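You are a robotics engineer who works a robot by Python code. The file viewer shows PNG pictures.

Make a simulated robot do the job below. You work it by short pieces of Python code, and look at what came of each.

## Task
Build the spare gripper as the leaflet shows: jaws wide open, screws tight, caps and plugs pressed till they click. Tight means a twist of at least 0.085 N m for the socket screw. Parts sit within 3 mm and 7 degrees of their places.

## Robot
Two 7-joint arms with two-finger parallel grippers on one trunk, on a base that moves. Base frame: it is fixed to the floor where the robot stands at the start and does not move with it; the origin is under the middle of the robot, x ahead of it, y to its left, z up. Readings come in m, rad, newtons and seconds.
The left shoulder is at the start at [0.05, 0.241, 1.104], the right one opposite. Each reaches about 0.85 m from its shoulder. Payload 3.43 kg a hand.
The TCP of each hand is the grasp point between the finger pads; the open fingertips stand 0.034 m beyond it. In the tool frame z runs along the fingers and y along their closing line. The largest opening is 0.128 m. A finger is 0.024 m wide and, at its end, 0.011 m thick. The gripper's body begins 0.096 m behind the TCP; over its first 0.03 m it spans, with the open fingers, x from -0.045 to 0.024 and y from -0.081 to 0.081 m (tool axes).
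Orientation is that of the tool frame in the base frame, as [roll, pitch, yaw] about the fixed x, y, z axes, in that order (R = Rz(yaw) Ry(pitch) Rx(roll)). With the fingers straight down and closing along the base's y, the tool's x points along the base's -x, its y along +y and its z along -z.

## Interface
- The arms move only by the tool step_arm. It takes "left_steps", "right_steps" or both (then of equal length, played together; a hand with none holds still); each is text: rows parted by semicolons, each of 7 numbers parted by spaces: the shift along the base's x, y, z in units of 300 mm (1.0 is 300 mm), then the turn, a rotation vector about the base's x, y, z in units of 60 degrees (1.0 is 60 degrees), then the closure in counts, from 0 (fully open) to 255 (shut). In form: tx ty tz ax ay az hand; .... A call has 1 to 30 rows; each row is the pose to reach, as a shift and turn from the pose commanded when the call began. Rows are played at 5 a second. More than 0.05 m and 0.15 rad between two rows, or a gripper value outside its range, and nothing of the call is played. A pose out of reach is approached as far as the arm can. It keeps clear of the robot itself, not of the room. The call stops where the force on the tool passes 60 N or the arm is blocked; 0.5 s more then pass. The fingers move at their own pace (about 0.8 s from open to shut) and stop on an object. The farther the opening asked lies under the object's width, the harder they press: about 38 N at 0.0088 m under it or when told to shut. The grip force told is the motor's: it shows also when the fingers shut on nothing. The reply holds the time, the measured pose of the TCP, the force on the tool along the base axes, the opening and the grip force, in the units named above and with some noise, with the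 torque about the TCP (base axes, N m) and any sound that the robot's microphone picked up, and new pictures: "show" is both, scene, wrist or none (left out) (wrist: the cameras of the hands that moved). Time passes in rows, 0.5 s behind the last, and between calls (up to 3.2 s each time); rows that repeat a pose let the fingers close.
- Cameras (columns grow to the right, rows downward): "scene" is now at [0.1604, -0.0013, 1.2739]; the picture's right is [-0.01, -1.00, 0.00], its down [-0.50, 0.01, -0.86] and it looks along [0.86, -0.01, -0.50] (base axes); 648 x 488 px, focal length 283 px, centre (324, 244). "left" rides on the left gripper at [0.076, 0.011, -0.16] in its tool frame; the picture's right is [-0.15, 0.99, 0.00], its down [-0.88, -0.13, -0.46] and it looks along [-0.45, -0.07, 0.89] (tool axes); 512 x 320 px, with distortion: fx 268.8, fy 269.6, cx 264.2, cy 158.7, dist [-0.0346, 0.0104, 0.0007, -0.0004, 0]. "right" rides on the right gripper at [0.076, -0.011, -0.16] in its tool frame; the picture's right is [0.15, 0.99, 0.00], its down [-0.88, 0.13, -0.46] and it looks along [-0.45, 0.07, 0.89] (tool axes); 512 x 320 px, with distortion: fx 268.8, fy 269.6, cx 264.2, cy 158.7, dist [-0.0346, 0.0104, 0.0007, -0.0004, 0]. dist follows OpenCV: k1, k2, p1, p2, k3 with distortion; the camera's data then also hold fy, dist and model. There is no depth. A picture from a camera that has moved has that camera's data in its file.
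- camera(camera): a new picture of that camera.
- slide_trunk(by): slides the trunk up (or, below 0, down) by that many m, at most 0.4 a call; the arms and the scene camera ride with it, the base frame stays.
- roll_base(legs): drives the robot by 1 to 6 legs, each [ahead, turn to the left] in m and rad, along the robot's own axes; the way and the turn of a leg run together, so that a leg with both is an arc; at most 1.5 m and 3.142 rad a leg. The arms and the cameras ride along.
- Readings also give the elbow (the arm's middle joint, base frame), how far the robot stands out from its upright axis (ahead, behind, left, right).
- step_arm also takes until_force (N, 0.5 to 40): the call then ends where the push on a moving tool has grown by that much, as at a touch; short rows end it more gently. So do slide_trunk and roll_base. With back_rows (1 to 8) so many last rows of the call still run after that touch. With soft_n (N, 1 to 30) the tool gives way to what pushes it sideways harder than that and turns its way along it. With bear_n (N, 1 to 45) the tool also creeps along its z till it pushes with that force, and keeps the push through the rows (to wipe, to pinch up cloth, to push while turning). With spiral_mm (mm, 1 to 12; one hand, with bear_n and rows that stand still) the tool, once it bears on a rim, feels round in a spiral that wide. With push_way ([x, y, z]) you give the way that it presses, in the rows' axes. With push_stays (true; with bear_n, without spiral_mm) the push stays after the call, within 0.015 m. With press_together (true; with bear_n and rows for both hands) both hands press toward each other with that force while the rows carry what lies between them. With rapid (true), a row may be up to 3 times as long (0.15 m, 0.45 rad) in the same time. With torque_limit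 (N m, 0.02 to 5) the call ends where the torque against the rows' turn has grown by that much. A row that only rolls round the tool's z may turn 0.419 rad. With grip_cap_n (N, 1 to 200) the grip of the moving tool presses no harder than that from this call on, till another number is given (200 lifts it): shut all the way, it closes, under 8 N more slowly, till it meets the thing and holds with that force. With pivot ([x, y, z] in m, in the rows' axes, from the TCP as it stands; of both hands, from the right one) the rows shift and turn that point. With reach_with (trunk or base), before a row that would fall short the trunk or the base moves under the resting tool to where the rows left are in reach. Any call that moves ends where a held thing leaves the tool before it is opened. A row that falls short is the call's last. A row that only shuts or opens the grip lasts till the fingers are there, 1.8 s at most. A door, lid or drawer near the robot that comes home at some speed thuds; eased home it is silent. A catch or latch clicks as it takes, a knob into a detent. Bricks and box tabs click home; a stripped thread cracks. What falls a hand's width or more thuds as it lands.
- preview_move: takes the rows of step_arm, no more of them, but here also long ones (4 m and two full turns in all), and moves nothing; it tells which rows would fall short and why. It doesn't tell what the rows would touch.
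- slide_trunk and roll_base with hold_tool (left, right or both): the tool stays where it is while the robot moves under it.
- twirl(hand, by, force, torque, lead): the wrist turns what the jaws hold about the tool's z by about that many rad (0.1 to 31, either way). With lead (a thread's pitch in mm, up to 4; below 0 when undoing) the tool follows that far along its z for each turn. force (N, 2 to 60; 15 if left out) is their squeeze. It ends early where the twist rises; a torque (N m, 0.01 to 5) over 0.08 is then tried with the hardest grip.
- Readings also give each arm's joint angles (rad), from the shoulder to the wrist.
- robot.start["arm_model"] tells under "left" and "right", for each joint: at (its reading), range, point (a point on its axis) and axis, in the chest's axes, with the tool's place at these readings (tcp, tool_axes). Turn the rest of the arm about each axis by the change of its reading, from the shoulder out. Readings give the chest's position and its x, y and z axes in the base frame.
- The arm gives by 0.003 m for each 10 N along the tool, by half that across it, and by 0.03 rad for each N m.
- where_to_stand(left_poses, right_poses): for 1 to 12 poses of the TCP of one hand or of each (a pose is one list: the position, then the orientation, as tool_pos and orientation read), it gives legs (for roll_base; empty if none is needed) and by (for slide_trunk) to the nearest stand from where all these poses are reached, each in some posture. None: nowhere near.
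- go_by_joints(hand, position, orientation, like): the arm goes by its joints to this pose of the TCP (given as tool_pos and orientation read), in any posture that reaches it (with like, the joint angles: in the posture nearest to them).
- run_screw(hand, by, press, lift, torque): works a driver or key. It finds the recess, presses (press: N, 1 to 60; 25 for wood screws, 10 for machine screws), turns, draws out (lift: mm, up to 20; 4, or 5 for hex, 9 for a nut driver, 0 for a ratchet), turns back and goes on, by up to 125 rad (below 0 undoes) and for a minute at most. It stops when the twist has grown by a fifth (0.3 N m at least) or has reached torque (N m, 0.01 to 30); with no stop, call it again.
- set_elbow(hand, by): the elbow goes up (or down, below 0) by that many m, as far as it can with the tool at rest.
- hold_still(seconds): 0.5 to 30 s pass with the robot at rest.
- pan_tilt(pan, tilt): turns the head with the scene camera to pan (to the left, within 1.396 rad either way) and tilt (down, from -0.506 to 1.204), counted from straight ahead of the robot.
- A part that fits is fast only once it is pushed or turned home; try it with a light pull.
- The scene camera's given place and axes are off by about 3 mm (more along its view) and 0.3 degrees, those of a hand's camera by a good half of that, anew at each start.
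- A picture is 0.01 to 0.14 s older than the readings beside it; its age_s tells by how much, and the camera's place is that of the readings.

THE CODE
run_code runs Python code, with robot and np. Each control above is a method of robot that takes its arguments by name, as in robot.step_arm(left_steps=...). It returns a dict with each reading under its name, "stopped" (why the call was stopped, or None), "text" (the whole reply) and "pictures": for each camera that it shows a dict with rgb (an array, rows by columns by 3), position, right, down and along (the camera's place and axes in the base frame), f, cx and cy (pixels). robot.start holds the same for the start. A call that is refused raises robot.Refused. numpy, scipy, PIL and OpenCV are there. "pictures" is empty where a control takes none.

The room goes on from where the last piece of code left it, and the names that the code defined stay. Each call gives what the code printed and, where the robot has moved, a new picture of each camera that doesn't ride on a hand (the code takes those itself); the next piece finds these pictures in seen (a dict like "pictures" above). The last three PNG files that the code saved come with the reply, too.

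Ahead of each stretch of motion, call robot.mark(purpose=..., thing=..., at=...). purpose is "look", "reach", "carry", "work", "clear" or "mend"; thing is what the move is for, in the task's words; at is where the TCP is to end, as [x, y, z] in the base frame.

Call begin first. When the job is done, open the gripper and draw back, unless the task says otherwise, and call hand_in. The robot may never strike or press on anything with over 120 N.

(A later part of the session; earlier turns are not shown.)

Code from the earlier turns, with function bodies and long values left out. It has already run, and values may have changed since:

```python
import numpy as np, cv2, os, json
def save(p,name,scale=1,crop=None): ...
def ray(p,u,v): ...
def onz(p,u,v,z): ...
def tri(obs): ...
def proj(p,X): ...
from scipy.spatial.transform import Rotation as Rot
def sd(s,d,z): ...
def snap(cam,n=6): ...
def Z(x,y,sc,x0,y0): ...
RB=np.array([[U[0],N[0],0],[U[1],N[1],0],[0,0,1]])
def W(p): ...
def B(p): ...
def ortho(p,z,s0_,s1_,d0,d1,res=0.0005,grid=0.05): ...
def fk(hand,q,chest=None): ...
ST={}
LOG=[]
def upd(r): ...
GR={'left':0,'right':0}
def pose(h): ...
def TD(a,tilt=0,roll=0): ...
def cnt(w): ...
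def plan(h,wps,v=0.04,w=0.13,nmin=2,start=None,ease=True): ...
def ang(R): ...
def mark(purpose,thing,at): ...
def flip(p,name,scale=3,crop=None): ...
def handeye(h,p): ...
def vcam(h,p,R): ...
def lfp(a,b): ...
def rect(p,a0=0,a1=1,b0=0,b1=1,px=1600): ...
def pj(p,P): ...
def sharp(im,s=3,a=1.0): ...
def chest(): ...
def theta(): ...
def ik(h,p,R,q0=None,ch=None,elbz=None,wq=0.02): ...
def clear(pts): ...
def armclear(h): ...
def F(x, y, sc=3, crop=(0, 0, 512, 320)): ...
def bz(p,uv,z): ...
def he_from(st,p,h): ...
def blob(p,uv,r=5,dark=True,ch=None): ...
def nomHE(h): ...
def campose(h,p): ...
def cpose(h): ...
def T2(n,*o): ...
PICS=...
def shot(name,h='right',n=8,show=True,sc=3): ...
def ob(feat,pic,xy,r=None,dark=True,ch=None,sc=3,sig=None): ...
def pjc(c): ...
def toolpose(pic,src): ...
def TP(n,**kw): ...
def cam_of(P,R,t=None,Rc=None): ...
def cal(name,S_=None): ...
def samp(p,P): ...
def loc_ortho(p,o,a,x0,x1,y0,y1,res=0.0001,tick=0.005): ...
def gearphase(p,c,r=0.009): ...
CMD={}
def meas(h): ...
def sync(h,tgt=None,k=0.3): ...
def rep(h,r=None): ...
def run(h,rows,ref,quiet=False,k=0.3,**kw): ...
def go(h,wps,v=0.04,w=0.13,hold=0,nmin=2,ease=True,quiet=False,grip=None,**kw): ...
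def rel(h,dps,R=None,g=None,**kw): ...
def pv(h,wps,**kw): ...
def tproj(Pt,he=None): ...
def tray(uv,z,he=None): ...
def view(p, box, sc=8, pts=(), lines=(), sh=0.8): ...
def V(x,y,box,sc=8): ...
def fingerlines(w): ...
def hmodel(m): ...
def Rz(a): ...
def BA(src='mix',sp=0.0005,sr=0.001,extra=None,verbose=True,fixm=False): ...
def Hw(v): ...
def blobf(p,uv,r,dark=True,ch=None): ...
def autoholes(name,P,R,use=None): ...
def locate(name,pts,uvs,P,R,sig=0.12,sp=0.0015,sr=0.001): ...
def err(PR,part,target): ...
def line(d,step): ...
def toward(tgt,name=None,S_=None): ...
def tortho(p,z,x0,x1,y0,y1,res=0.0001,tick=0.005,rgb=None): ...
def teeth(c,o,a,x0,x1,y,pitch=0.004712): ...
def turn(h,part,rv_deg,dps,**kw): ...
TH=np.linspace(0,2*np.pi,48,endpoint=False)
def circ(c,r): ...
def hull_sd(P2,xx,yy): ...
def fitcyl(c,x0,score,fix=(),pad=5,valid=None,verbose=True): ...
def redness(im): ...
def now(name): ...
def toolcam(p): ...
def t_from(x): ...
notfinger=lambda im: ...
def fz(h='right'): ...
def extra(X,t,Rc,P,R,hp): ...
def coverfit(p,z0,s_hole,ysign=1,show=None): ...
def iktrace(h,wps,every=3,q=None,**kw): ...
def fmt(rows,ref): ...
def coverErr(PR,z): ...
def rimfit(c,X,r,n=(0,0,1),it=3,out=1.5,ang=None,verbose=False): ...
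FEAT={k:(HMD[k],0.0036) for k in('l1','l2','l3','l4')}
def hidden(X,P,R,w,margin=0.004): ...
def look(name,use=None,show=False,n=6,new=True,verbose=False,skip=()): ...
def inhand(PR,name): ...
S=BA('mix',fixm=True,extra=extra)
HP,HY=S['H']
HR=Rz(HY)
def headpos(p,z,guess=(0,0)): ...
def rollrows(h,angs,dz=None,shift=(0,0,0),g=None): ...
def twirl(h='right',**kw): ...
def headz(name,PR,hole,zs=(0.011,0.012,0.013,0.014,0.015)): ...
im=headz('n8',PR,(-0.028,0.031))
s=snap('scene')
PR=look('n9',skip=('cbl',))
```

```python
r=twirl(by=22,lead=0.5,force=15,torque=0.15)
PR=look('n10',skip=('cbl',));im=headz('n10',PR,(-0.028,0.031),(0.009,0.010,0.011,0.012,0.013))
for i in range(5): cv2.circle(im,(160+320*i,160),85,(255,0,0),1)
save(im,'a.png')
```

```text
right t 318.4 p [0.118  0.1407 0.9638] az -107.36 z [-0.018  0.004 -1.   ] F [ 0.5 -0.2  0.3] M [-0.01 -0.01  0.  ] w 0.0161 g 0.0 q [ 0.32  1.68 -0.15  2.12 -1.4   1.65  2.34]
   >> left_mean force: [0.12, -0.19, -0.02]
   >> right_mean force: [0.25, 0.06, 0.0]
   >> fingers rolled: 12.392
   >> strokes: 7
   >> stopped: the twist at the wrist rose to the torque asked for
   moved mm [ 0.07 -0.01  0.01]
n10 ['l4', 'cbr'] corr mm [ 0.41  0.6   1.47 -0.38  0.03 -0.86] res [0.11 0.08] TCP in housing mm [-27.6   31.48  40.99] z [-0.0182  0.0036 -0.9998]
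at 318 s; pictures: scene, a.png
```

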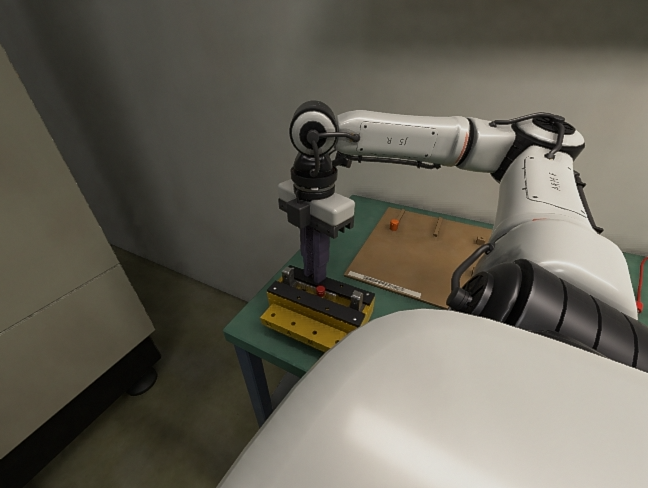

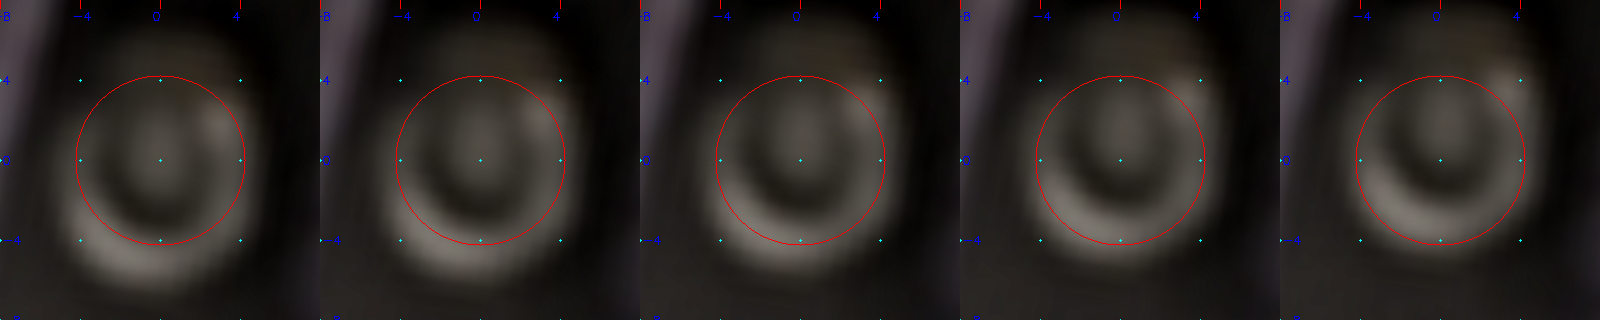

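```python
r=rel('right',[[0,0,0.0003]],g=255)
R0_=meas('right')[1]
rows,ref=rollrows('right',[0.02,0.04,0.06,0.08,0.10,0.12,0.14,0.16])
r=run('right',rows,ref,torque_limit=0.13)
print('rolled',Rot.from_matrix(R0_.T@meas('right')[1]).as_rotvec())
```

```text
right t 319.2 p [0.118  0.1407 0.9638] az -107.36 z [-0.018  0.004 -1.   ] F [-0.8  0.5  1. ] M [-0.03 -0.1  -0.01] w 0.0084 g 38.2 q [ 0.32  1.68 -0.15  2.12 -1.4   1.65  2.34]
right t 321.0 p [0.1178 0.1399 0.9638] az -110.93 z [-0.016  0.002 -1.   ] F [-1.6 -0.3  0.8] M [ 0.01 -0.04 -0.08] w 0.0084 g 38.2 q [ 0.31  1.68 -0.14  2.11 -1.4   1.65  2.4 ]
   >> stopped in row 5 (right hand): the torque grew by the amount asked; the commanded pose is now the measured one
rolled [-0.0022 -0.0008  0.0623]
at 321 s; pictures: scene
```

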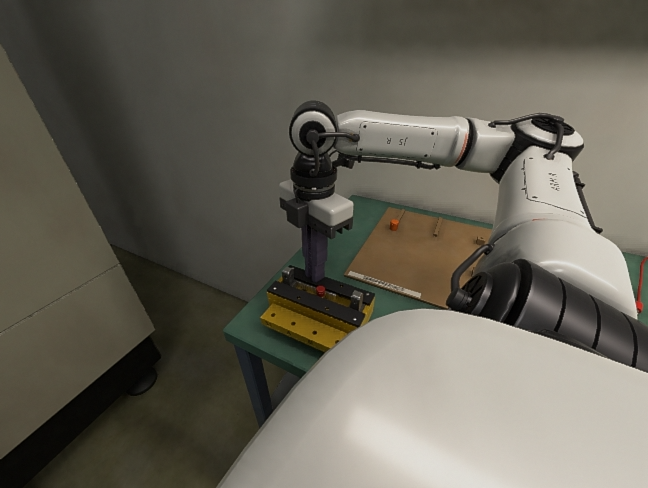

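```python
R0_=meas('right')[1]
rows,ref=rollrows('right',[0.03,0.06,0.06])
r=run('right',rows,ref,k=0)
print('rolled',Rot.from_matrix(R0_.T@meas('right')[1]).as_rotvec())
```

```text
right t 321.9 p [0.1181 0.1401 0.9645] az -114.13 z [-0.012  0.005 -1.   ] F [ 1.3 -0.2  0. ] M [ 0.06 -0.04  0.08] w 0.0083 g 38.4 q [ 0.24  1.71 -0.08  2.11 -1.38  1.64  2.46]
rolled [-0.0032  0.0036  0.0559]
at 322 s; pictures: scene
```

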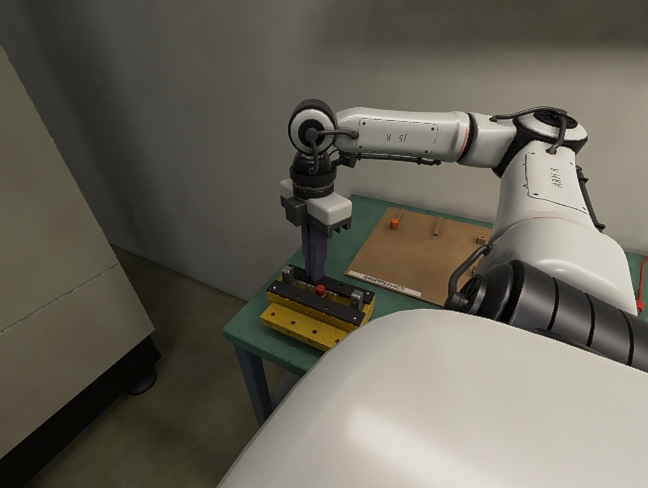

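```python
R0_=meas('right')[1]
rows,ref=rollrows('right',[0.03,0.06,0.09,0.09])
r=run('right',rows,ref,k=0)
print('rolled',Rot.from_matrix(R0_.T@meas('right')[1]).as_rotvec())
r=upd(robot.hold_still(seconds=0.5));print(r['text'][-330:]);print(np.array(ST['right_torque'])@RB)
```

```text
right t 322.8 p [0.118  0.1409 0.9641] az -119.11 z [-0.012  0.004 -1.   ] F [-0.6  0.1  0.6] M [ 0.01 -0.04  0.12] w 0.0087 g 38.2 q [ 0.24  1.71 -0.08  2.11 -1.38  1.63  2.54]
rolled [-0.0004 -0.0007  0.0868]
, 2.546]
right_elbow: [0.9756, 0.2045, 1.1768]
trunk travel left (down, up): [-0.304, 0.097]
robot x, y, heading: [0.6348, -0.2263, 2.36]
stands out: [0.435, 0.28, 0.497, 0.614]
chest position: [0.6317, -0.2252, 1.1305]
chest axes: [[-0.7088, 0.7054, 0.0], [-0.7054, -0.7088, 0.0], [0.0, 0.0, 1.0]]
head pan, tilt: [-1.049, 0.621]
[0.0581 0.0249 0.05  ]
at 323 s; pictures: scene
```

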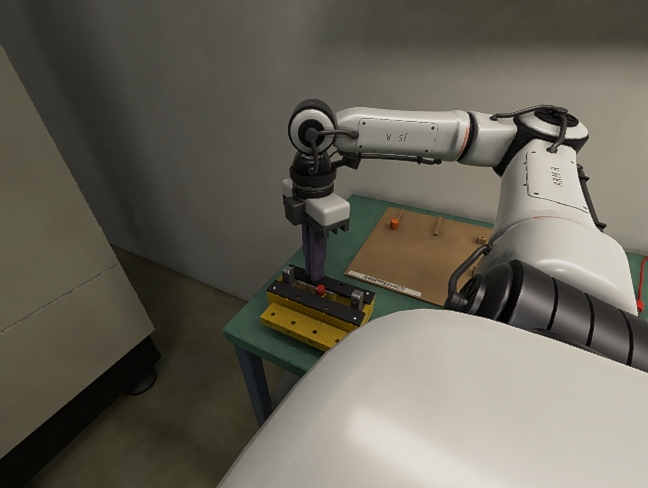

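```python
def avgM(n=8,h='right'):
    M=[]
    for i in range(n):
        upd(robot.hold_still(seconds=0.5));M.append(np.array(ST[h+'_torque'])@RB)
    M=np.array(M);print('Mz',np.round(M[:,2],2),'mean',M.mean(0),'w',ST[h+'_width']);return M
M=avgM(6)
print('free-air Mz so far',np.round(np.mean([l['right_torque'][2] for l in LOG if l.get('right_grip_force',9)<1]),3),np.round(np.std([l['right_torque'][2] for l in LOG if l.get('right_grip_force',9)<1]),3))
```

```text
Mz [0.06 0.03 0.04 0.04 0.03 0.02] mean [-0.0144 -0.0039  0.0367] w 0.0087
free-air Mz so far -0.001 0.021
at 326 s; pictures: scene
```

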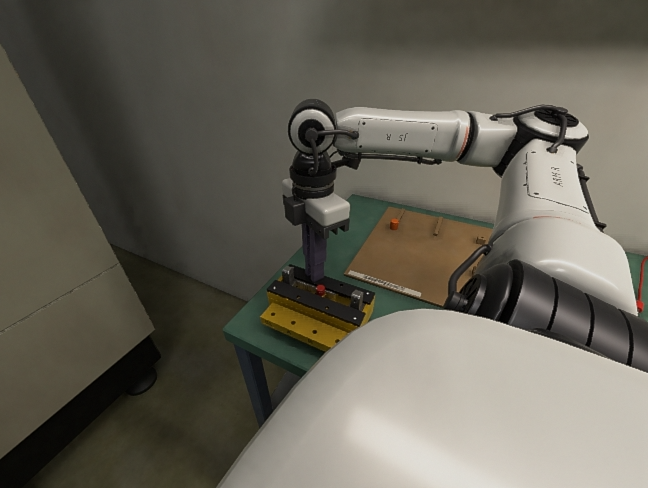

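```python
mark('clear','socket screw',[0.118,0.15,1.01])
r=rel('right',[[0,0,0],[0,0,0.01],[0,0.002,0.03]],g=[cnt(0.017)]*3,quiet=True)
sp=S['X']['scr2'];mark('reach','socket screw',[sp[0],sp[1],0.92])
w=[([0.17,0.22,1.015],TD(-80)),([sp[0]-0.03,sp[1]-0.03,0.995],TD(-8)),([sp[0],sp[1],0.945],TD(0),cnt(0.018))]
pv('right',w+[([sp[0],sp[1],0.92],None)],w=0.14)
go('right',w,w=0.14);print(B(ST['right_elbow']))
shot('n11',show=False);save(view(n11,(560,380,1060,720),8),'a.png')
```

```text
21 rows: every row is in reach
right t 332.4 p [0.4502 0.509  0.9464] az -0.08 z [ 0.001 -0.001 -1.   ] F [ 0.1 -0.   0. ] M [ 0.01 -0.    0.02] w 0.0174 g 0.0 q [ 1.22  2.09 -1.42  0.91 -1.34  1.55 -1.23]
[0.5317 0.2201 1.1846]
n11 cam-derived [0.45   0.5083 0.9459] az -0.07 [ 0.0005  0.0003 -1.    ]
at 332 s; pictures: scene, a.png
```

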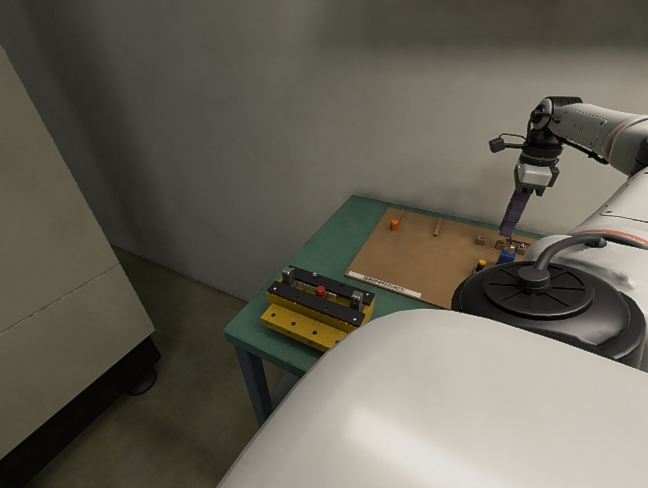

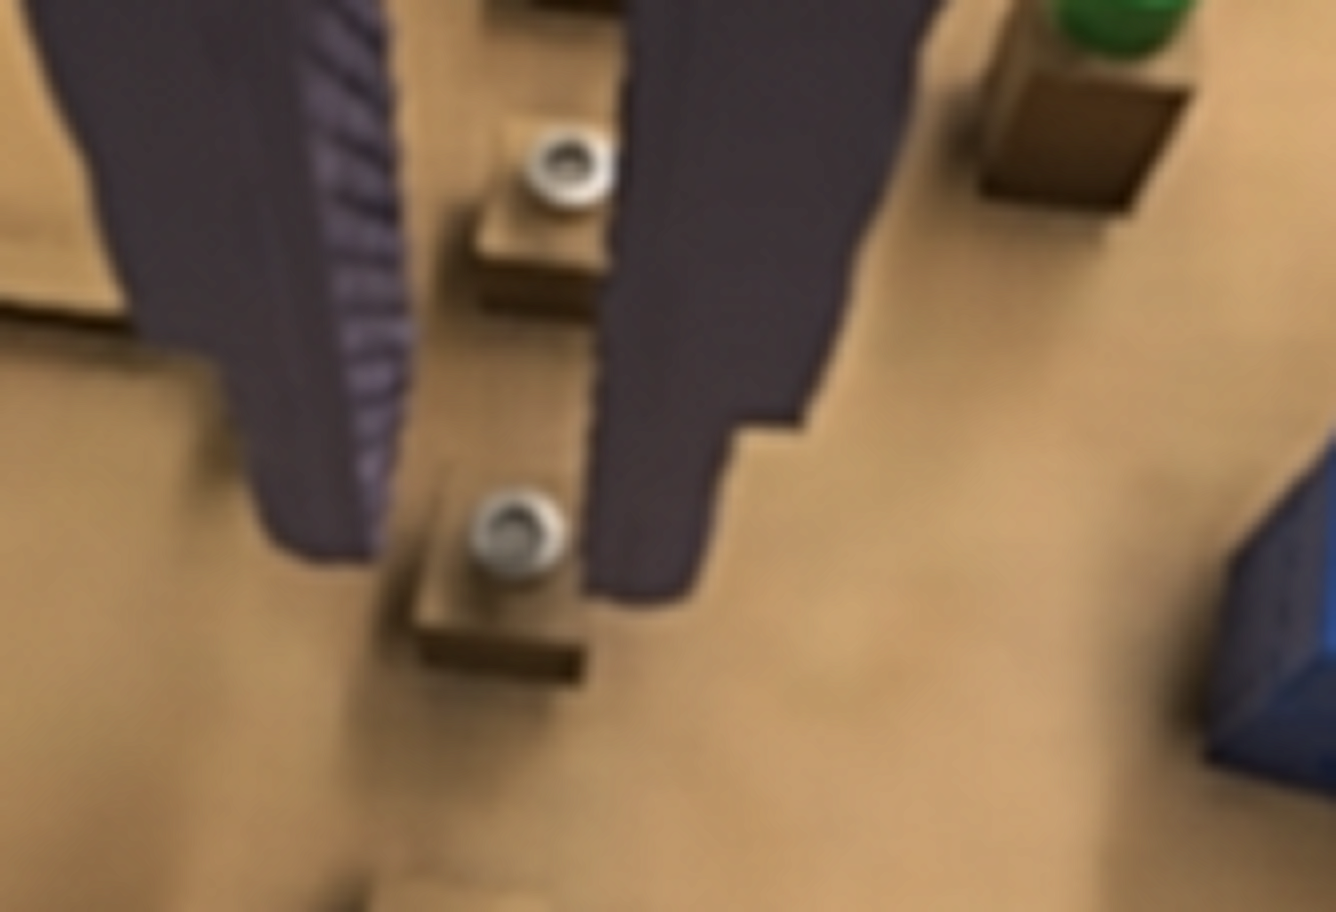

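```python
def headoff(p,z,guess):
    b=tray(blobf(p,tproj([guess[0],guess[1],z])[0],3.0),z)
    Y=rimfit(toolcam(p),[-b[1],-b[0],-z],0.0046,out=1.35)
    h=b if Y is None else (b+t_from(Y))/2
    print('  head in tool',h,'(blob',b,'rim',None if Y is None else t_from(Y),')');return h
def pickscrew(name,key):
    p=PICS[name][0];P,R=meas('right');g=R.T@(S['X'][key]-P);h=headoff(p,P[2]-0.890,g)
    d=R@h;d[2]=0
    zs=[0.937,0.929,0.924,0.922,0.9205,0.919,0.9175,0.916]
    r=rel('right',[d+[0,0,q-P[2]] for q in zs],g=cnt(0.015),until_force=2.5)
    p=snap('right',4);h=headoff(p,0.029,(0,0));d=CMD['right'][1]@np.r_[h[:2],0]*0.7
    return d,p,r
d,p,r=pickscrew('n11','scr2')
save(view(p,(660,460,840,680),10),'a.png')
```

```text
head in tool [-0.0033 -0.0021  0.0564] (blob [-0.0039 -0.0021  0.0564] rim [-0.0027 -0.0022  0.0564] )
right t 334.9 p [0.4559 0.5057 0.9187] az -0.05 z [ 0.002 -0.001 -1.   ] F [ 0.1 -0.4  0.3] M [-0.03  0.01  0.01] w 0.0158 g 0.1 q [ 1.27  2.11 -1.53  0.95 -1.32  1.48 -1.22]
   >> stopped in row 8 (right hand): the force on the tool changed by as much as was asked; the commanded pose now lies on the row's line, as far along as the tool got
  head in tool [0.0008 0.0007 0.029 ] (blob [0.0008 0.0007 0.029 ] rim None )
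at 335 s; pictures: scene, a.png
```

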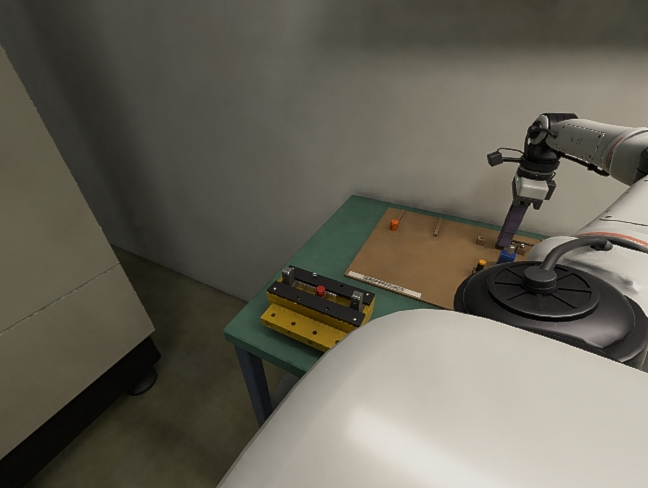

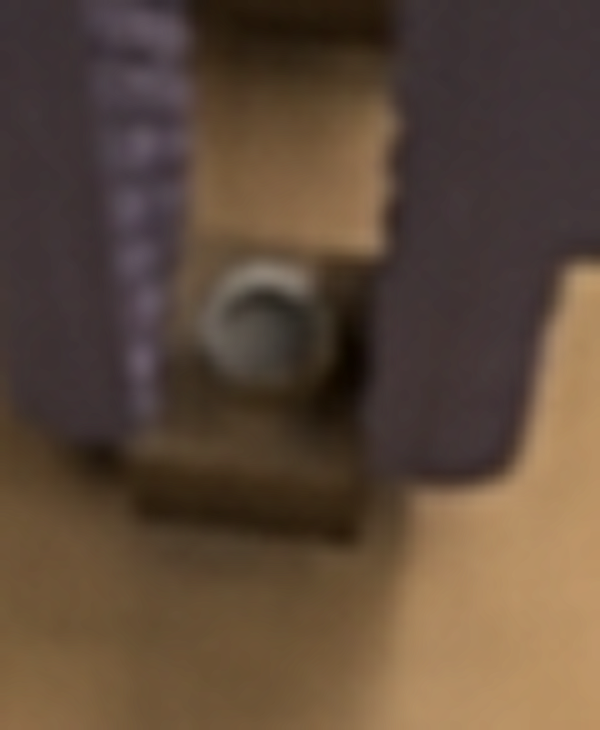

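```python
def ringfind(p,z,guess,span=0.005,r_in=0.0016,r_ring=0.0035):
    c=toolcam(p);best=None;g=np.arange(-span,span+1e-9,0.0001);ux=np.c_[np.cos(TH[::2]),np.sin(TH[::2]),0*TH[::2]]
    ax=np.arange(-span-0.006,span+0.006,0.0001);X,Y=np.meshgrid(ax,ax)
    im=np.log(samp(c,np.stack([-guess[1]+X,-guess[0]+Y,np.full(X.shape,-z)],-1))[...,2].clip(3,None)+8)
    k=np.arange(-55,56)*0.0001;rr=np.hypot(*np.meshgrid(k,k))
    ring=(abs(rr-r_ring)<0.0006).astype(np.float32);inner=(rr<r_in+0.0005).astype(np.float32);outer=(abs(rr-0.0052)<0.0003).astype(np.float32)
    K=ring/ring.sum()-0.6*inner/inner.sum()-0.4*outer/outer.sum()
    sc=cv2.filter2D(im.astype(np.float32),-1,K);sc[np.hypot(X,Y)>span]=-9
    j,i=np.unravel_index(sc.argmax(),sc.shape);return np.array([guess[0]-ax[j],guess[1]-ax[i],z]),float(sc.max())
print(ringfind(n2,0.029,(0,0)),ringfind(n11,0.0564,(0,0)),ringfind(p,0.029,(0,0)),tray(V(265,322,(660,460),10),0.029))
h=ringfind(p,0.029,(0,0))[0];d=CMD['right'][1]@np.r_[h[:2],0]*0.85
r=rel('right',[d+[0,0,0.0012]]*2,g=[GR['right'],255])
mark('carry','socket screw',Hw([0.028,-0.031,0.045]))
r=rel('right',[[0,0,0.004],[0,0,0.012],[0,0,0.024],[0,0,0.034]])
shot('n12',show=False);print(ringfind(n12,0.0297,(0,0)),ringfind(n4,0.0297,(0,0)))
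save(np.hstack([view(n4,(660,460,840,680),10),view(n12,(660,460,840,680),10)]),'a.png')
```

```text
(array([-0.0008,  0.0016,  0.029 ]), 0.21023279428482056) (array([-0.0032, -0.0021,  0.0564]), 0.23272964358329773) (array([0.0017, 0.0007, 0.029 ]), 0.2016754299402237) [0.0023 0.0007 0.029 ]
right t 335.7 p [0.4542 0.5065 0.9206] az -0.06 z [ 0.003 -0.    -1.   ] F [-0.1  0.6 -0.7] M [-0.04 -0.01  0.02] w 0.0088 g 37.9 q [ 1.26  2.1  -1.52  0.94 -1.32  1.49 -1.22]
right t 337.0 p [0.4553 0.5072 0.9535] az -0.02 z [ 0.002 -0.001 -1.   ] F [-0.1 -0.1 -0.4] M [0.01 0.05 0.01] w 0.0088 g 37.6 q [ 1.19  2.11 -1.41  0.92 -1.32  1.56 -1.23]
n12 cam-derived [0.4548 0.5069 0.9533] az 0.06 [ 0.0024 -0.0008 -1.    ]
(array([0.0033, 0.    , 0.0297]), 0.23638829588890076) (array([-0.0009, -0.001 ,  0.0297]), 0.1717350333929062)
at 337 s; pictures: scene, a.png
```

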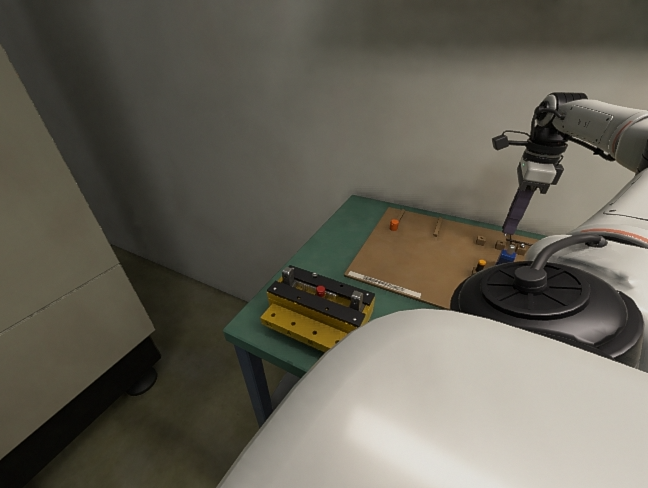

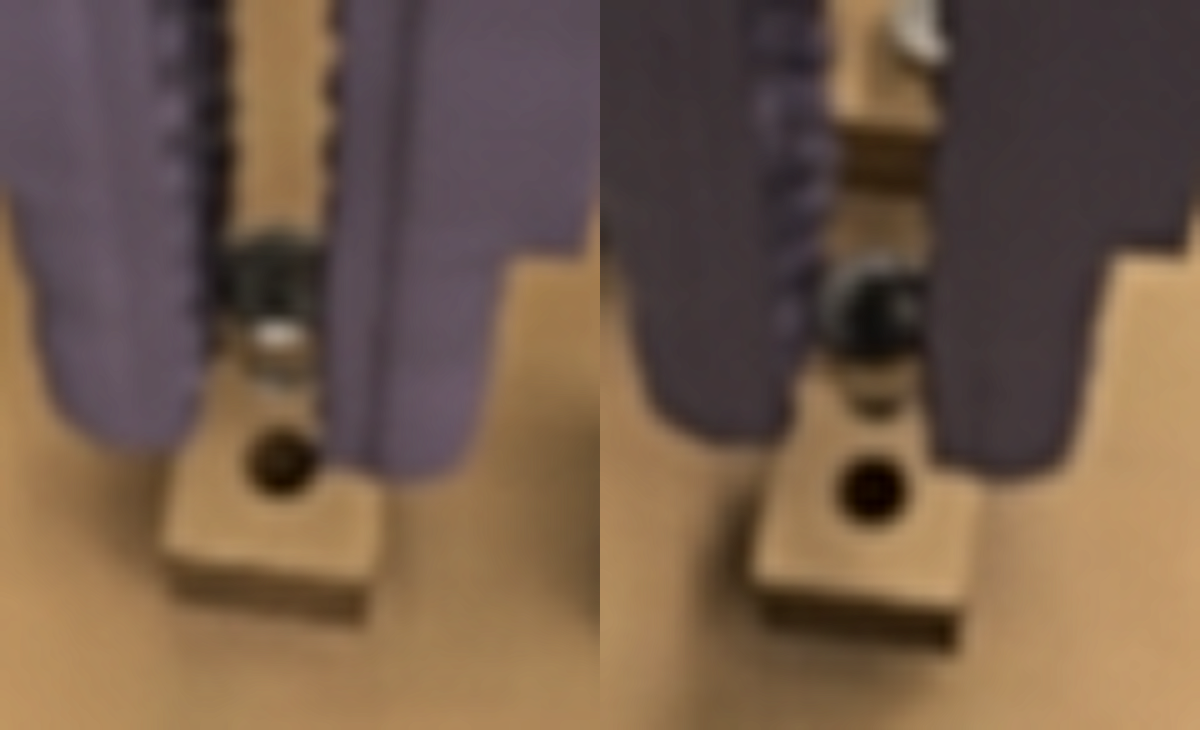

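```python
a=tray(V(280,228,(660,460),10),0.029),tray(V(275,250,(660,460),10),0.0307);b=tray(V(280,392,(660,460),10),0.044),tray(V(275,415,(660,460),10),0.0457)
print(a,b)
dx=((a[1]-a[0])[0]+(b[1]-b[0])[0])/2;partS=np.array([-0.0003+dx,0.0002,0.0457]);print(partS)
def carryscrew(hole,name,key):
    Rg=TD(90);tgt=Hw([hole[0],hole[1],0.012])-Rg@partS
    p0=CMD['right'][0]
    go('right',[(p0+[-0.045,-0.03,0.045],TD(10)),([0.22,0.24,1.018],TD(60)),(tgt+[0.002,0.006,0.027],TD(89)),(tgt+[0,0,0.008],Rg),(tgt,Rg)],w=0.14)
    PR=look(name,skip=(key,));e=err(PR,partS,[hole[0],hole[1],0.006]);return PR,e
FEAT.pop('cbl')
PR,e=carryscrew((0.028,-0.031),'n13','cfr')
save(view(n13,(400,420,1000,900),6),'a.png')
```

```text
(array([-0.0054,  0.0007,  0.029 ]), array([-0.0043,  0.0009,  0.0307])) (array([ 0.002 , -0.0004,  0.044 ]), array([ 0.0034, -0.0001,  0.0457]))
[0.0009 0.0002 0.0457]
right t 341.0 p [0.176  0.0785 0.9815] az 90.15 z [-0.005 -0.001 -1.   ] F [ 0.1 -0.3  0.1] M [ 0.    0.01 -0.01] w 0.0075 g 37.6 q [ 1.    1.65 -0.67  2.39 -1.3   1.76 -0.85]
n13 ['l1', 'l2', 'l3', 'l4', 'cfl'] corr mm [-0.34  0.22 -0.2   0.54 -0.63  0.62] res [0.11 0.08 0.06 0.1  0.45] TCP in housing mm [ 29.37 -31.36  56.97] z [-0.0048 -0.0005 -1.    ]
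   to go mm [-0.95  1.31 -5.27]
at 341 s; pictures: scene, a.png
```

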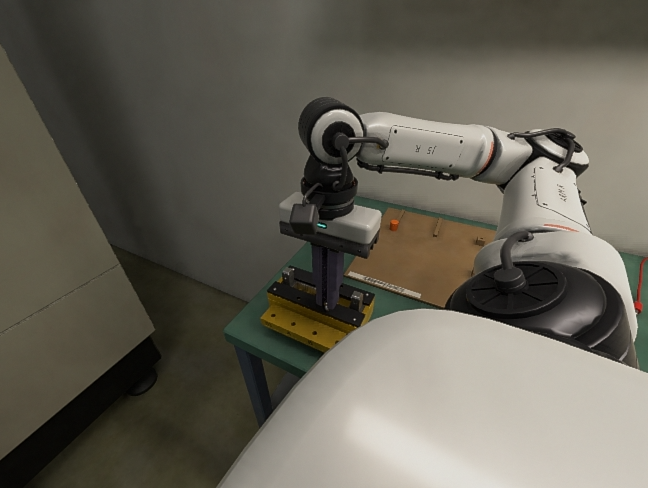

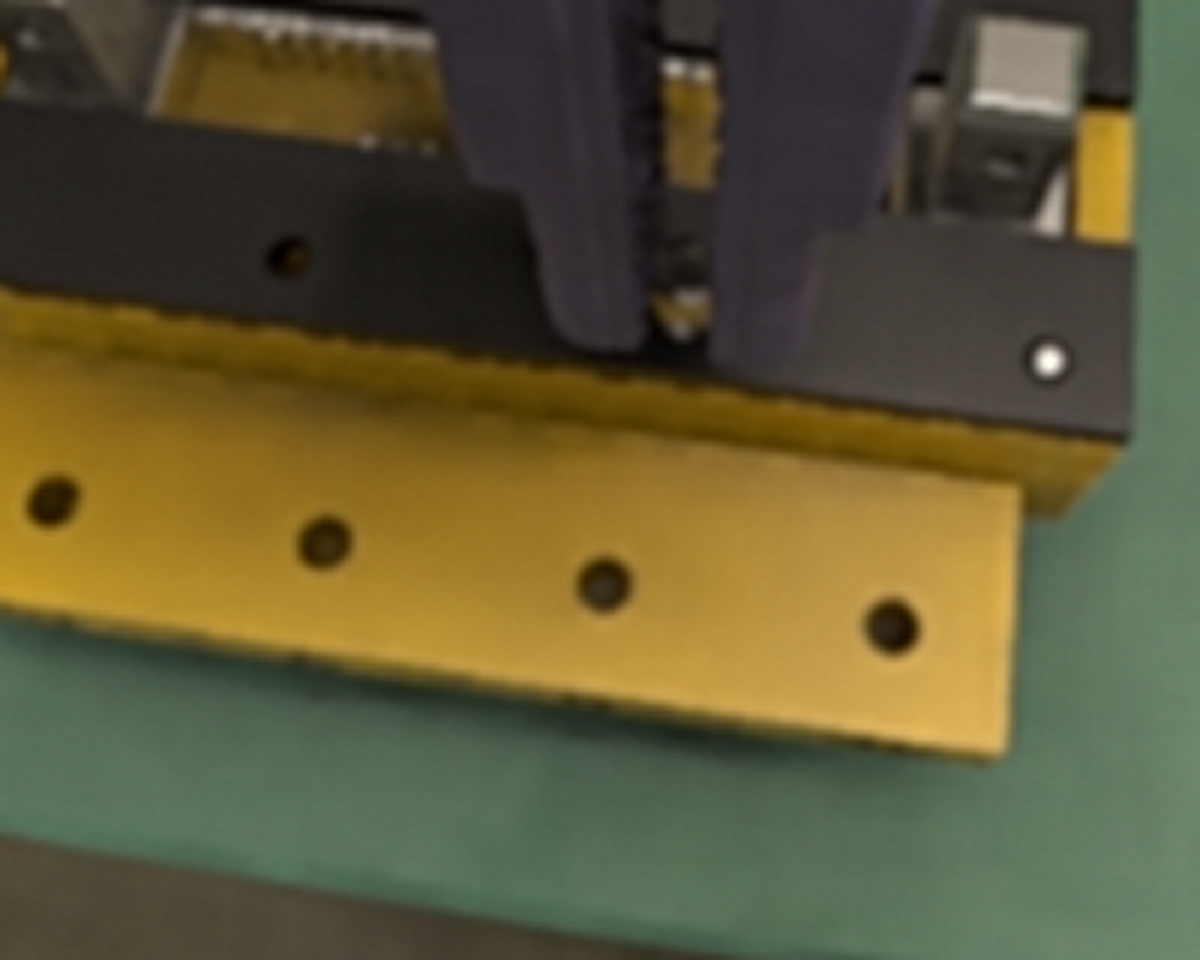

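```python
def gam(im,g=0.6): return (255*(im/255.)**g).astype(np.uint8)
n13b=snap('right',20)
L=[tproj(np.array([0.0009,0.0002,z])+r_*np.c_[np.cos(TH),np.sin(TH),0*TH]) for z,r_ in((0.0307,0.00425),(0.0457,0.0025))]
save(np.hstack([view(n12,(690,490,810,640),14,lines=L),gam(view(n13b,(690,490,810,640),14,lines=L))]),'a.png')
s=snap('scene',12);save(gam(sharp(cv2.resize(s['rgb'][280:330,300:360],None,fx=16,fy=16,interpolation=cv2.INTER_CUBIC),16,0.5)),'b.png')
```

```text
at 341 s; pictures: a.png, b.png
```

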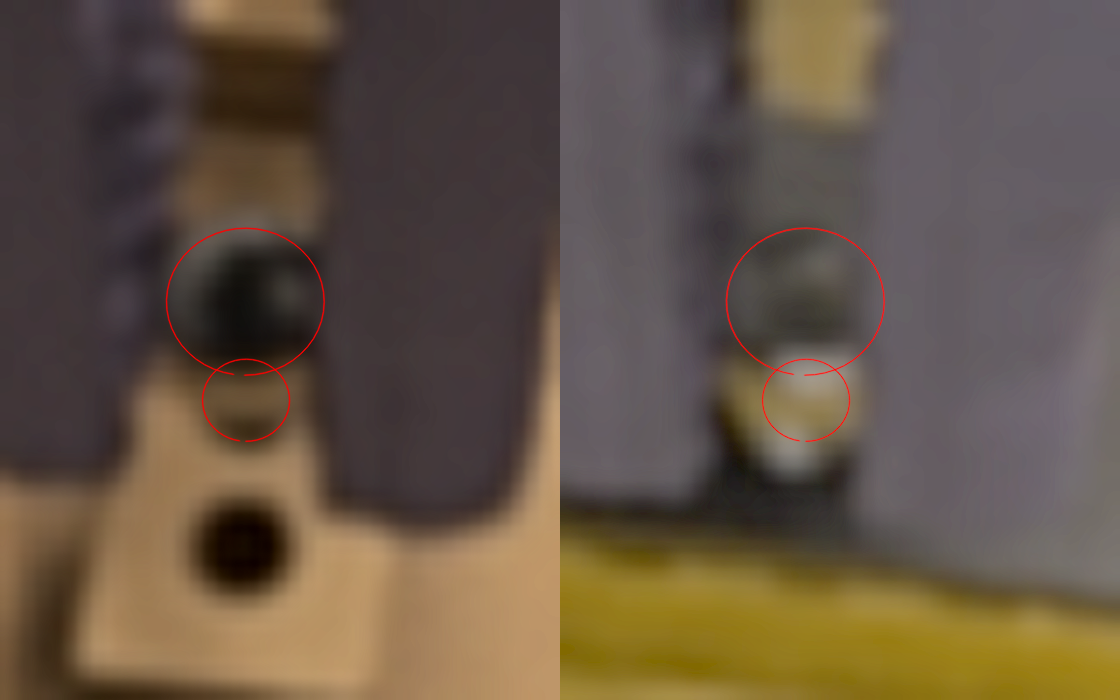

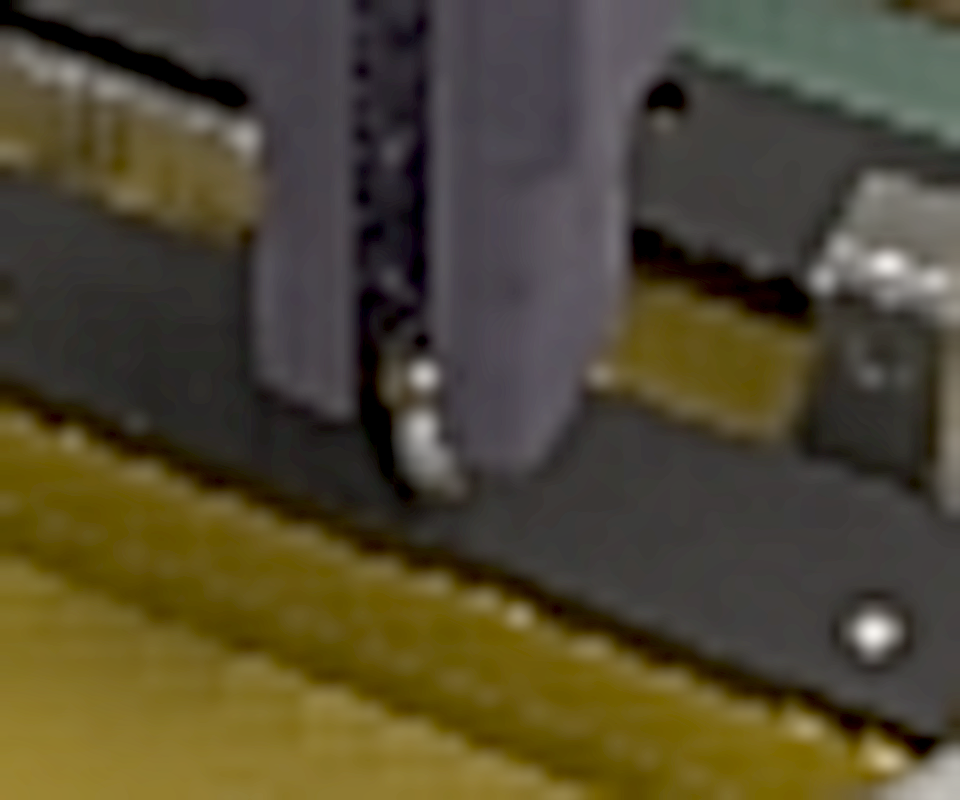

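```python
tip=np.array([0.0025,0.0002,0.0457]);head=np.array([0.0009,0.0002,0.033])
e=err(PR,tip,[0.028,-0.031,0.006]);c=np.r_[e[:2],0]
rows=[c*0.6+[0,0,-0.001],c+[0,0,-0.003],c+[0,0,-0.005],c+[0,0,-0.0065],c+[0,0,-0.008],c+[0,-0.0003,-0.0095],c+[0,-0.0006,-0.011],c+[0,-0.0009,-0.0125],c+[0,-0.0009,-0.014]]
r=rel('right',rows,until_force=2.5)
PR=look('n14',skip=('cfr',));e=err(PR,head,[0.028,-0.031,0.0]);print(HR.T@(PR[0]+PR[1]@tip-HP))
save(gam(view(n14,(690,490,810,640),14,lines=L)),'a.png')
```

```text
to go mm [-0.96  2.87 -5.28]
right t 342.7 p [0.173  0.0814 0.9742] az 90.02 z [-0.005 -0.002 -1.   ] F [ 0.3 -0.8 -0.3] M [-0.05 -0.02  0.01] w 0.0075 g 38.0 q [ 0.99  1.67 -0.69  2.38 -1.32  1.73 -0.87]
   >> stopped in row 6 (right hand): the force on the tool changed by as much as was asked; the commanded pose now lies on the row's line, as far along as the tool got
n14 ['l1', 'l2', 'l3', 'l4', 'cfl'] corr mm [ 0.54  0.58  0.49  0.5  -0.53  0.99] res [0.06 0.06 0.05 0.12 0.35] TCP in housing mm [ 27.28 -28.02  50.4 ] z [-0.004  -0.0011 -1.    ]
   to go mm [  1.06  -2.04 -17.4 ]
[ 0.0269 -0.0306  0.0047]
at 343 s; pictures: scene, a.png
```

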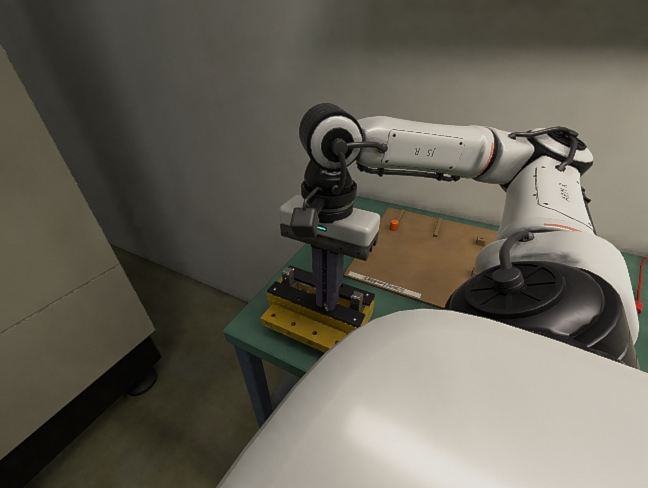

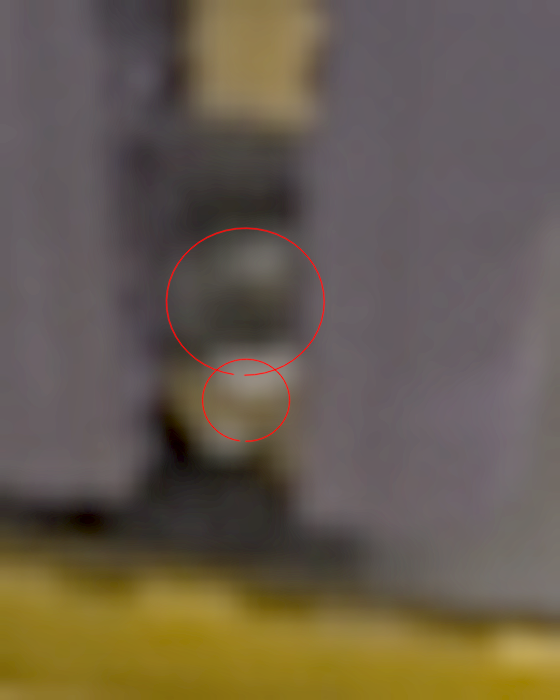

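```python
import inspect
print(FEAT, partS)
PR=look('q0',skip=('cfr',),show=True)
rep('right')
print(HP,HY,HR)
```

```text
{'l1': (array([-0.063, -0.063, -0.024]), 0.0037), 'l2': (array([-0.021, -0.063, -0.024]), 0.0037), 'l3': (array([ 0.021, -0.063, -0.024]), 0.0037), 'l4': (array([ 0.063, -0.063, -0.024]), 0.0037), 'cbr': (array([0.028, 0.031, 0.006]), 0.0033), 'cfl': (array([-0.028, -0.031,  0.006]), 0.0033), 'cfr': (array([ 0.028, -0.031,  0.006]), 0.0033)} [0.0009 0.0002 0.0457]
q0 ['l1', 'l2', 'l3', 'l4', 'cfl'] corr mm [ 0.55  0.58  0.48  0.51 -0.53  0.96] res [0.07 0.06 0.05 0.12 0.36] TCP in housing mm [ 27.28 -28.01  50.39] z [-0.0041 -0.0011 -1.    ]
right t 342.7 p [0.173  0.0814 0.9742] az 90.02 z [-0.005 -0.002 -1.   ] F [ 0.3 -0.8 -0.3] M [-0.05 -0.02  0.01] w 0.0075 g 38.0 q [ 0.99  1.67 -0.69  2.38 -1.32  1.73 -0.87]
[0.1461 0.1099 0.9243] 0.0036151958482343385 [[ 1.     -0.0036  0.    ]
 [ 0.0036  1.      0.    ]
 [ 0.      0.      1.    ]]
at 343 s; pictures: q0.png
```

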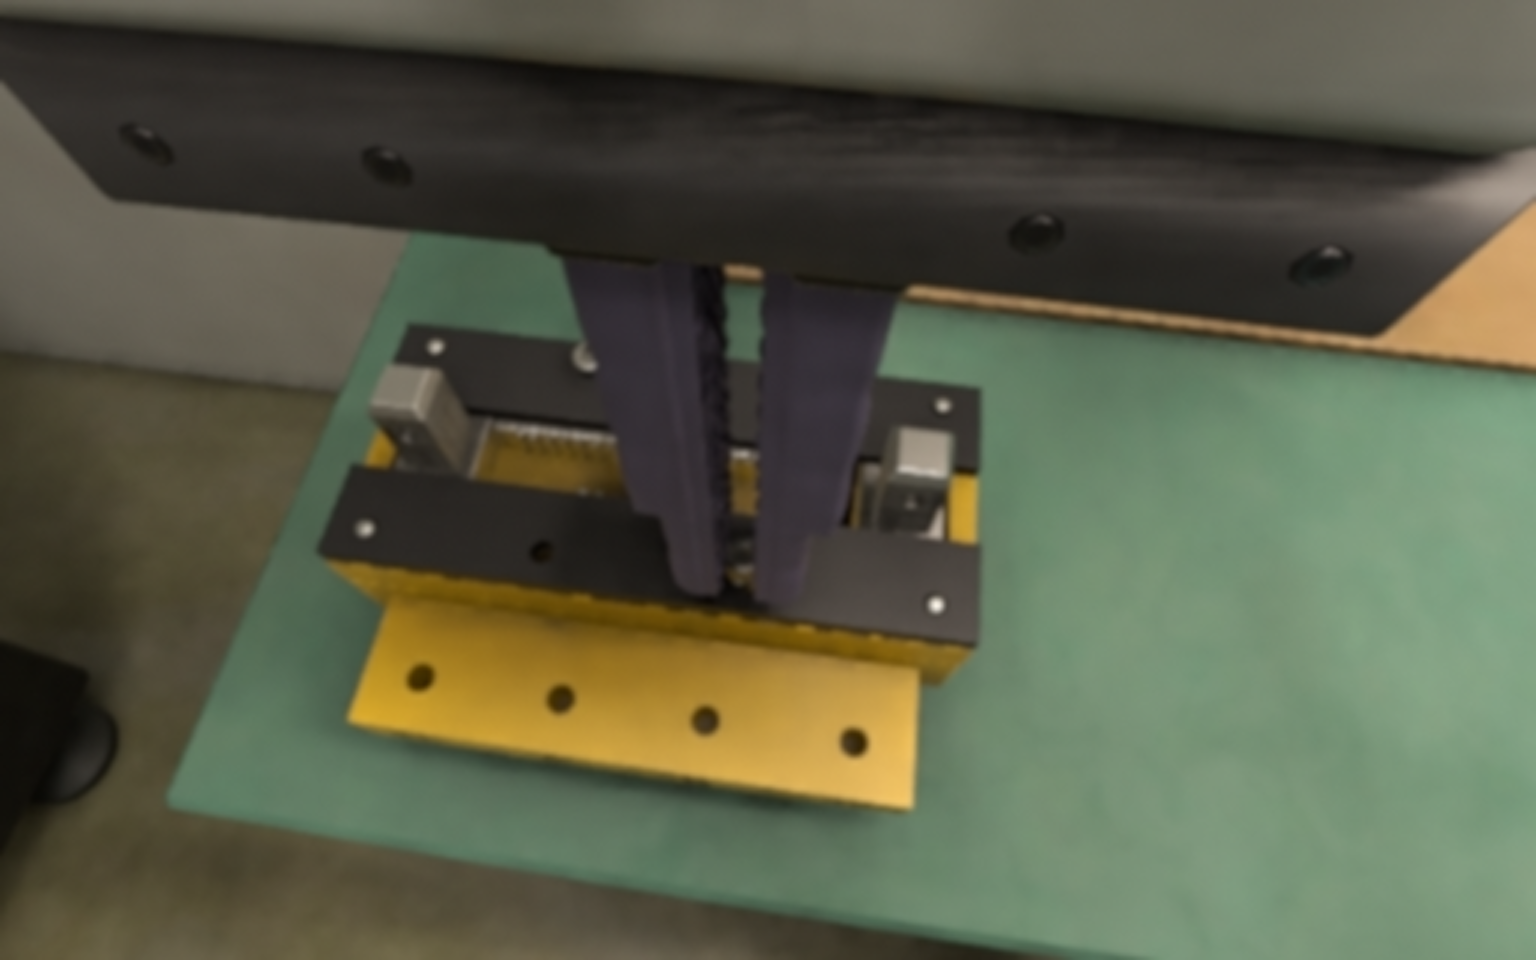

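```python
p=q0;c=dict(cam_of(*PR),rgb=p['rgb'])
th=np.linspace(0,2*np.pi,40)
def circ(v,r): return np.array([Hw(np.array(v)+[r*np.cos(t),r*np.sin(t),0]) for t in th])
l1=np.array([pj(c,W(x))[0] for x in circ([0.028,-0.031,0.006],0.0033)])
a=view(p,(660,480,830,640),sc=14);b=view(p,(660,480,830,640),sc=14,lines=[l1],pts=[tproj([0.0025,0.0002,0.0457]),tproj([0.0009,0.0002,0.033])])
save(gam(np.hstack([a,b])) if 'gam' in globals() else np.hstack([a,b]),'z.png')
```

```text
at 343 s; pictures: z.png
```

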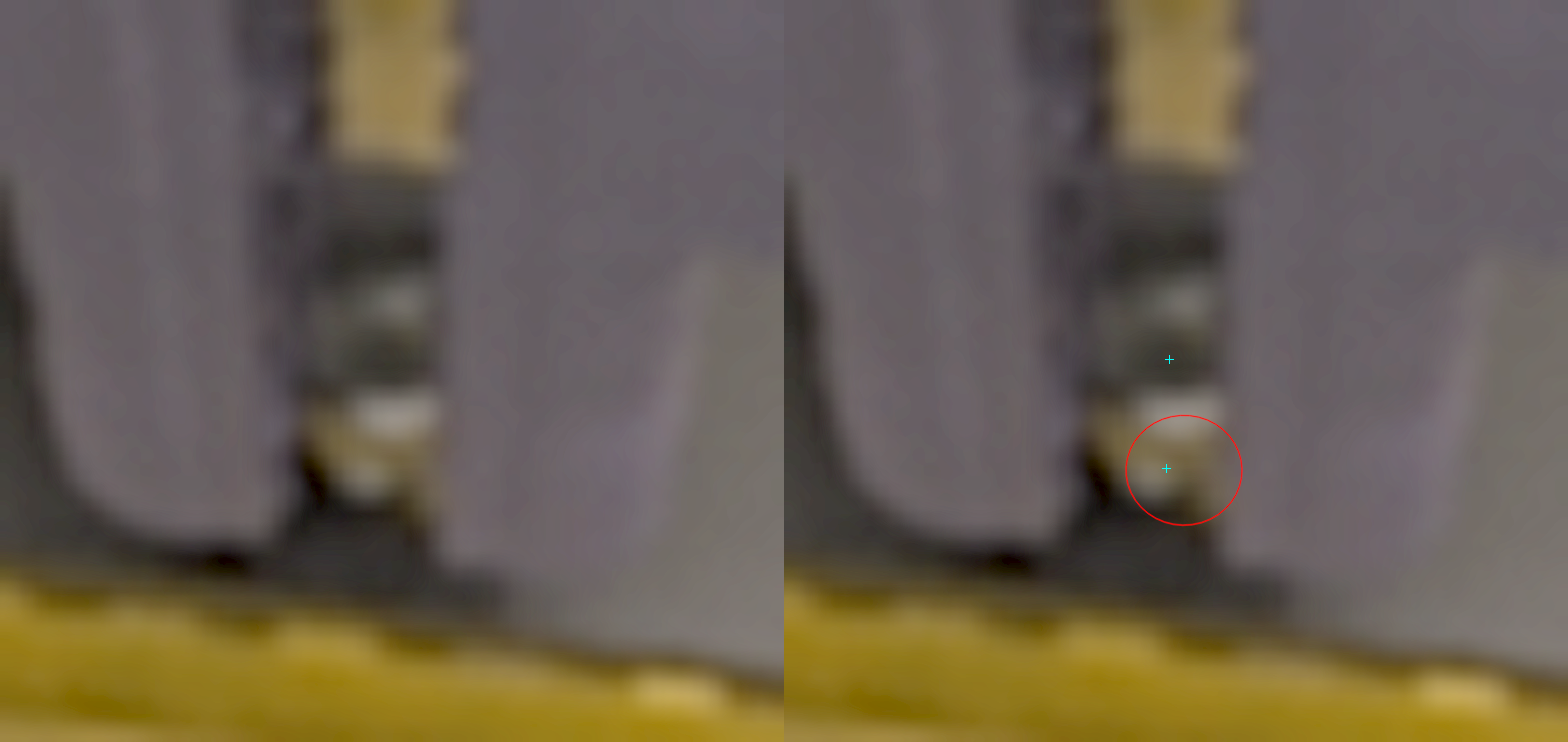

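```python
mark('carry','socket screw 2 into the front right hole',Hw([0.0282,-0.0301,0.044]))
ds=np.array([[0.5,-0.3,0.1],[0.9,-0.6,0],[0.9,-0.8,-1],[0.9,-1.0,-2],[0.9,-1.3,-3],[0.9,-1.6,-4],[0.9,-1.9,-5],[0.9,-2.0,-6],[0.9,-2.0,-7]])*1e-3
r=rel('right',ds,until_force=3)
PR=look('q1',skip=('cfr',))
p=q1;c=dict(cam_of(*PR),rgb=p['rgb'])
l1=np.array([pj(c,W(x))[0] for x in circ([0.028,-0.031,0.006],0.0033)])
a=view(p,(660,480,830,640),sc=14);b=view(p,(660,480,830,640),sc=14,lines=[l1],pts=[tproj([0.0025,0.0002,0.0457]),tproj([0.0009,0.0002,0.033])])
save(gam(np.hstack([a,b])),'z.png')
```

```text
right t 344.7 p [0.1749 0.0812 0.971 ] az 90.00 z [-0.004 -0.002 -1.   ] F [-0.8 -0.9  0.5] M [-0.1   0.03 -0.02] w 0.0075 g 38.2 q [ 0.98  1.68 -0.7   2.39 -1.32  1.71 -0.87]
   >> stopped in row 8 (right hand): the force on the tool changed by as much as was asked; the commanded pose now lies on the row's line, as far along as the tool got
q1 ['l1', 'l2', 'l3', 'l4', 'cfl'] corr mm [-0.47  0.1   0.44  0.51 -0.32  0.19] res [0.14 0.07 0.08 0.09 0.44] TCP in housing mm [ 28.24 -28.78  47.15] z [-0.004  -0.0018 -1.    ]
at 345 s; pictures: scene, z.png
```

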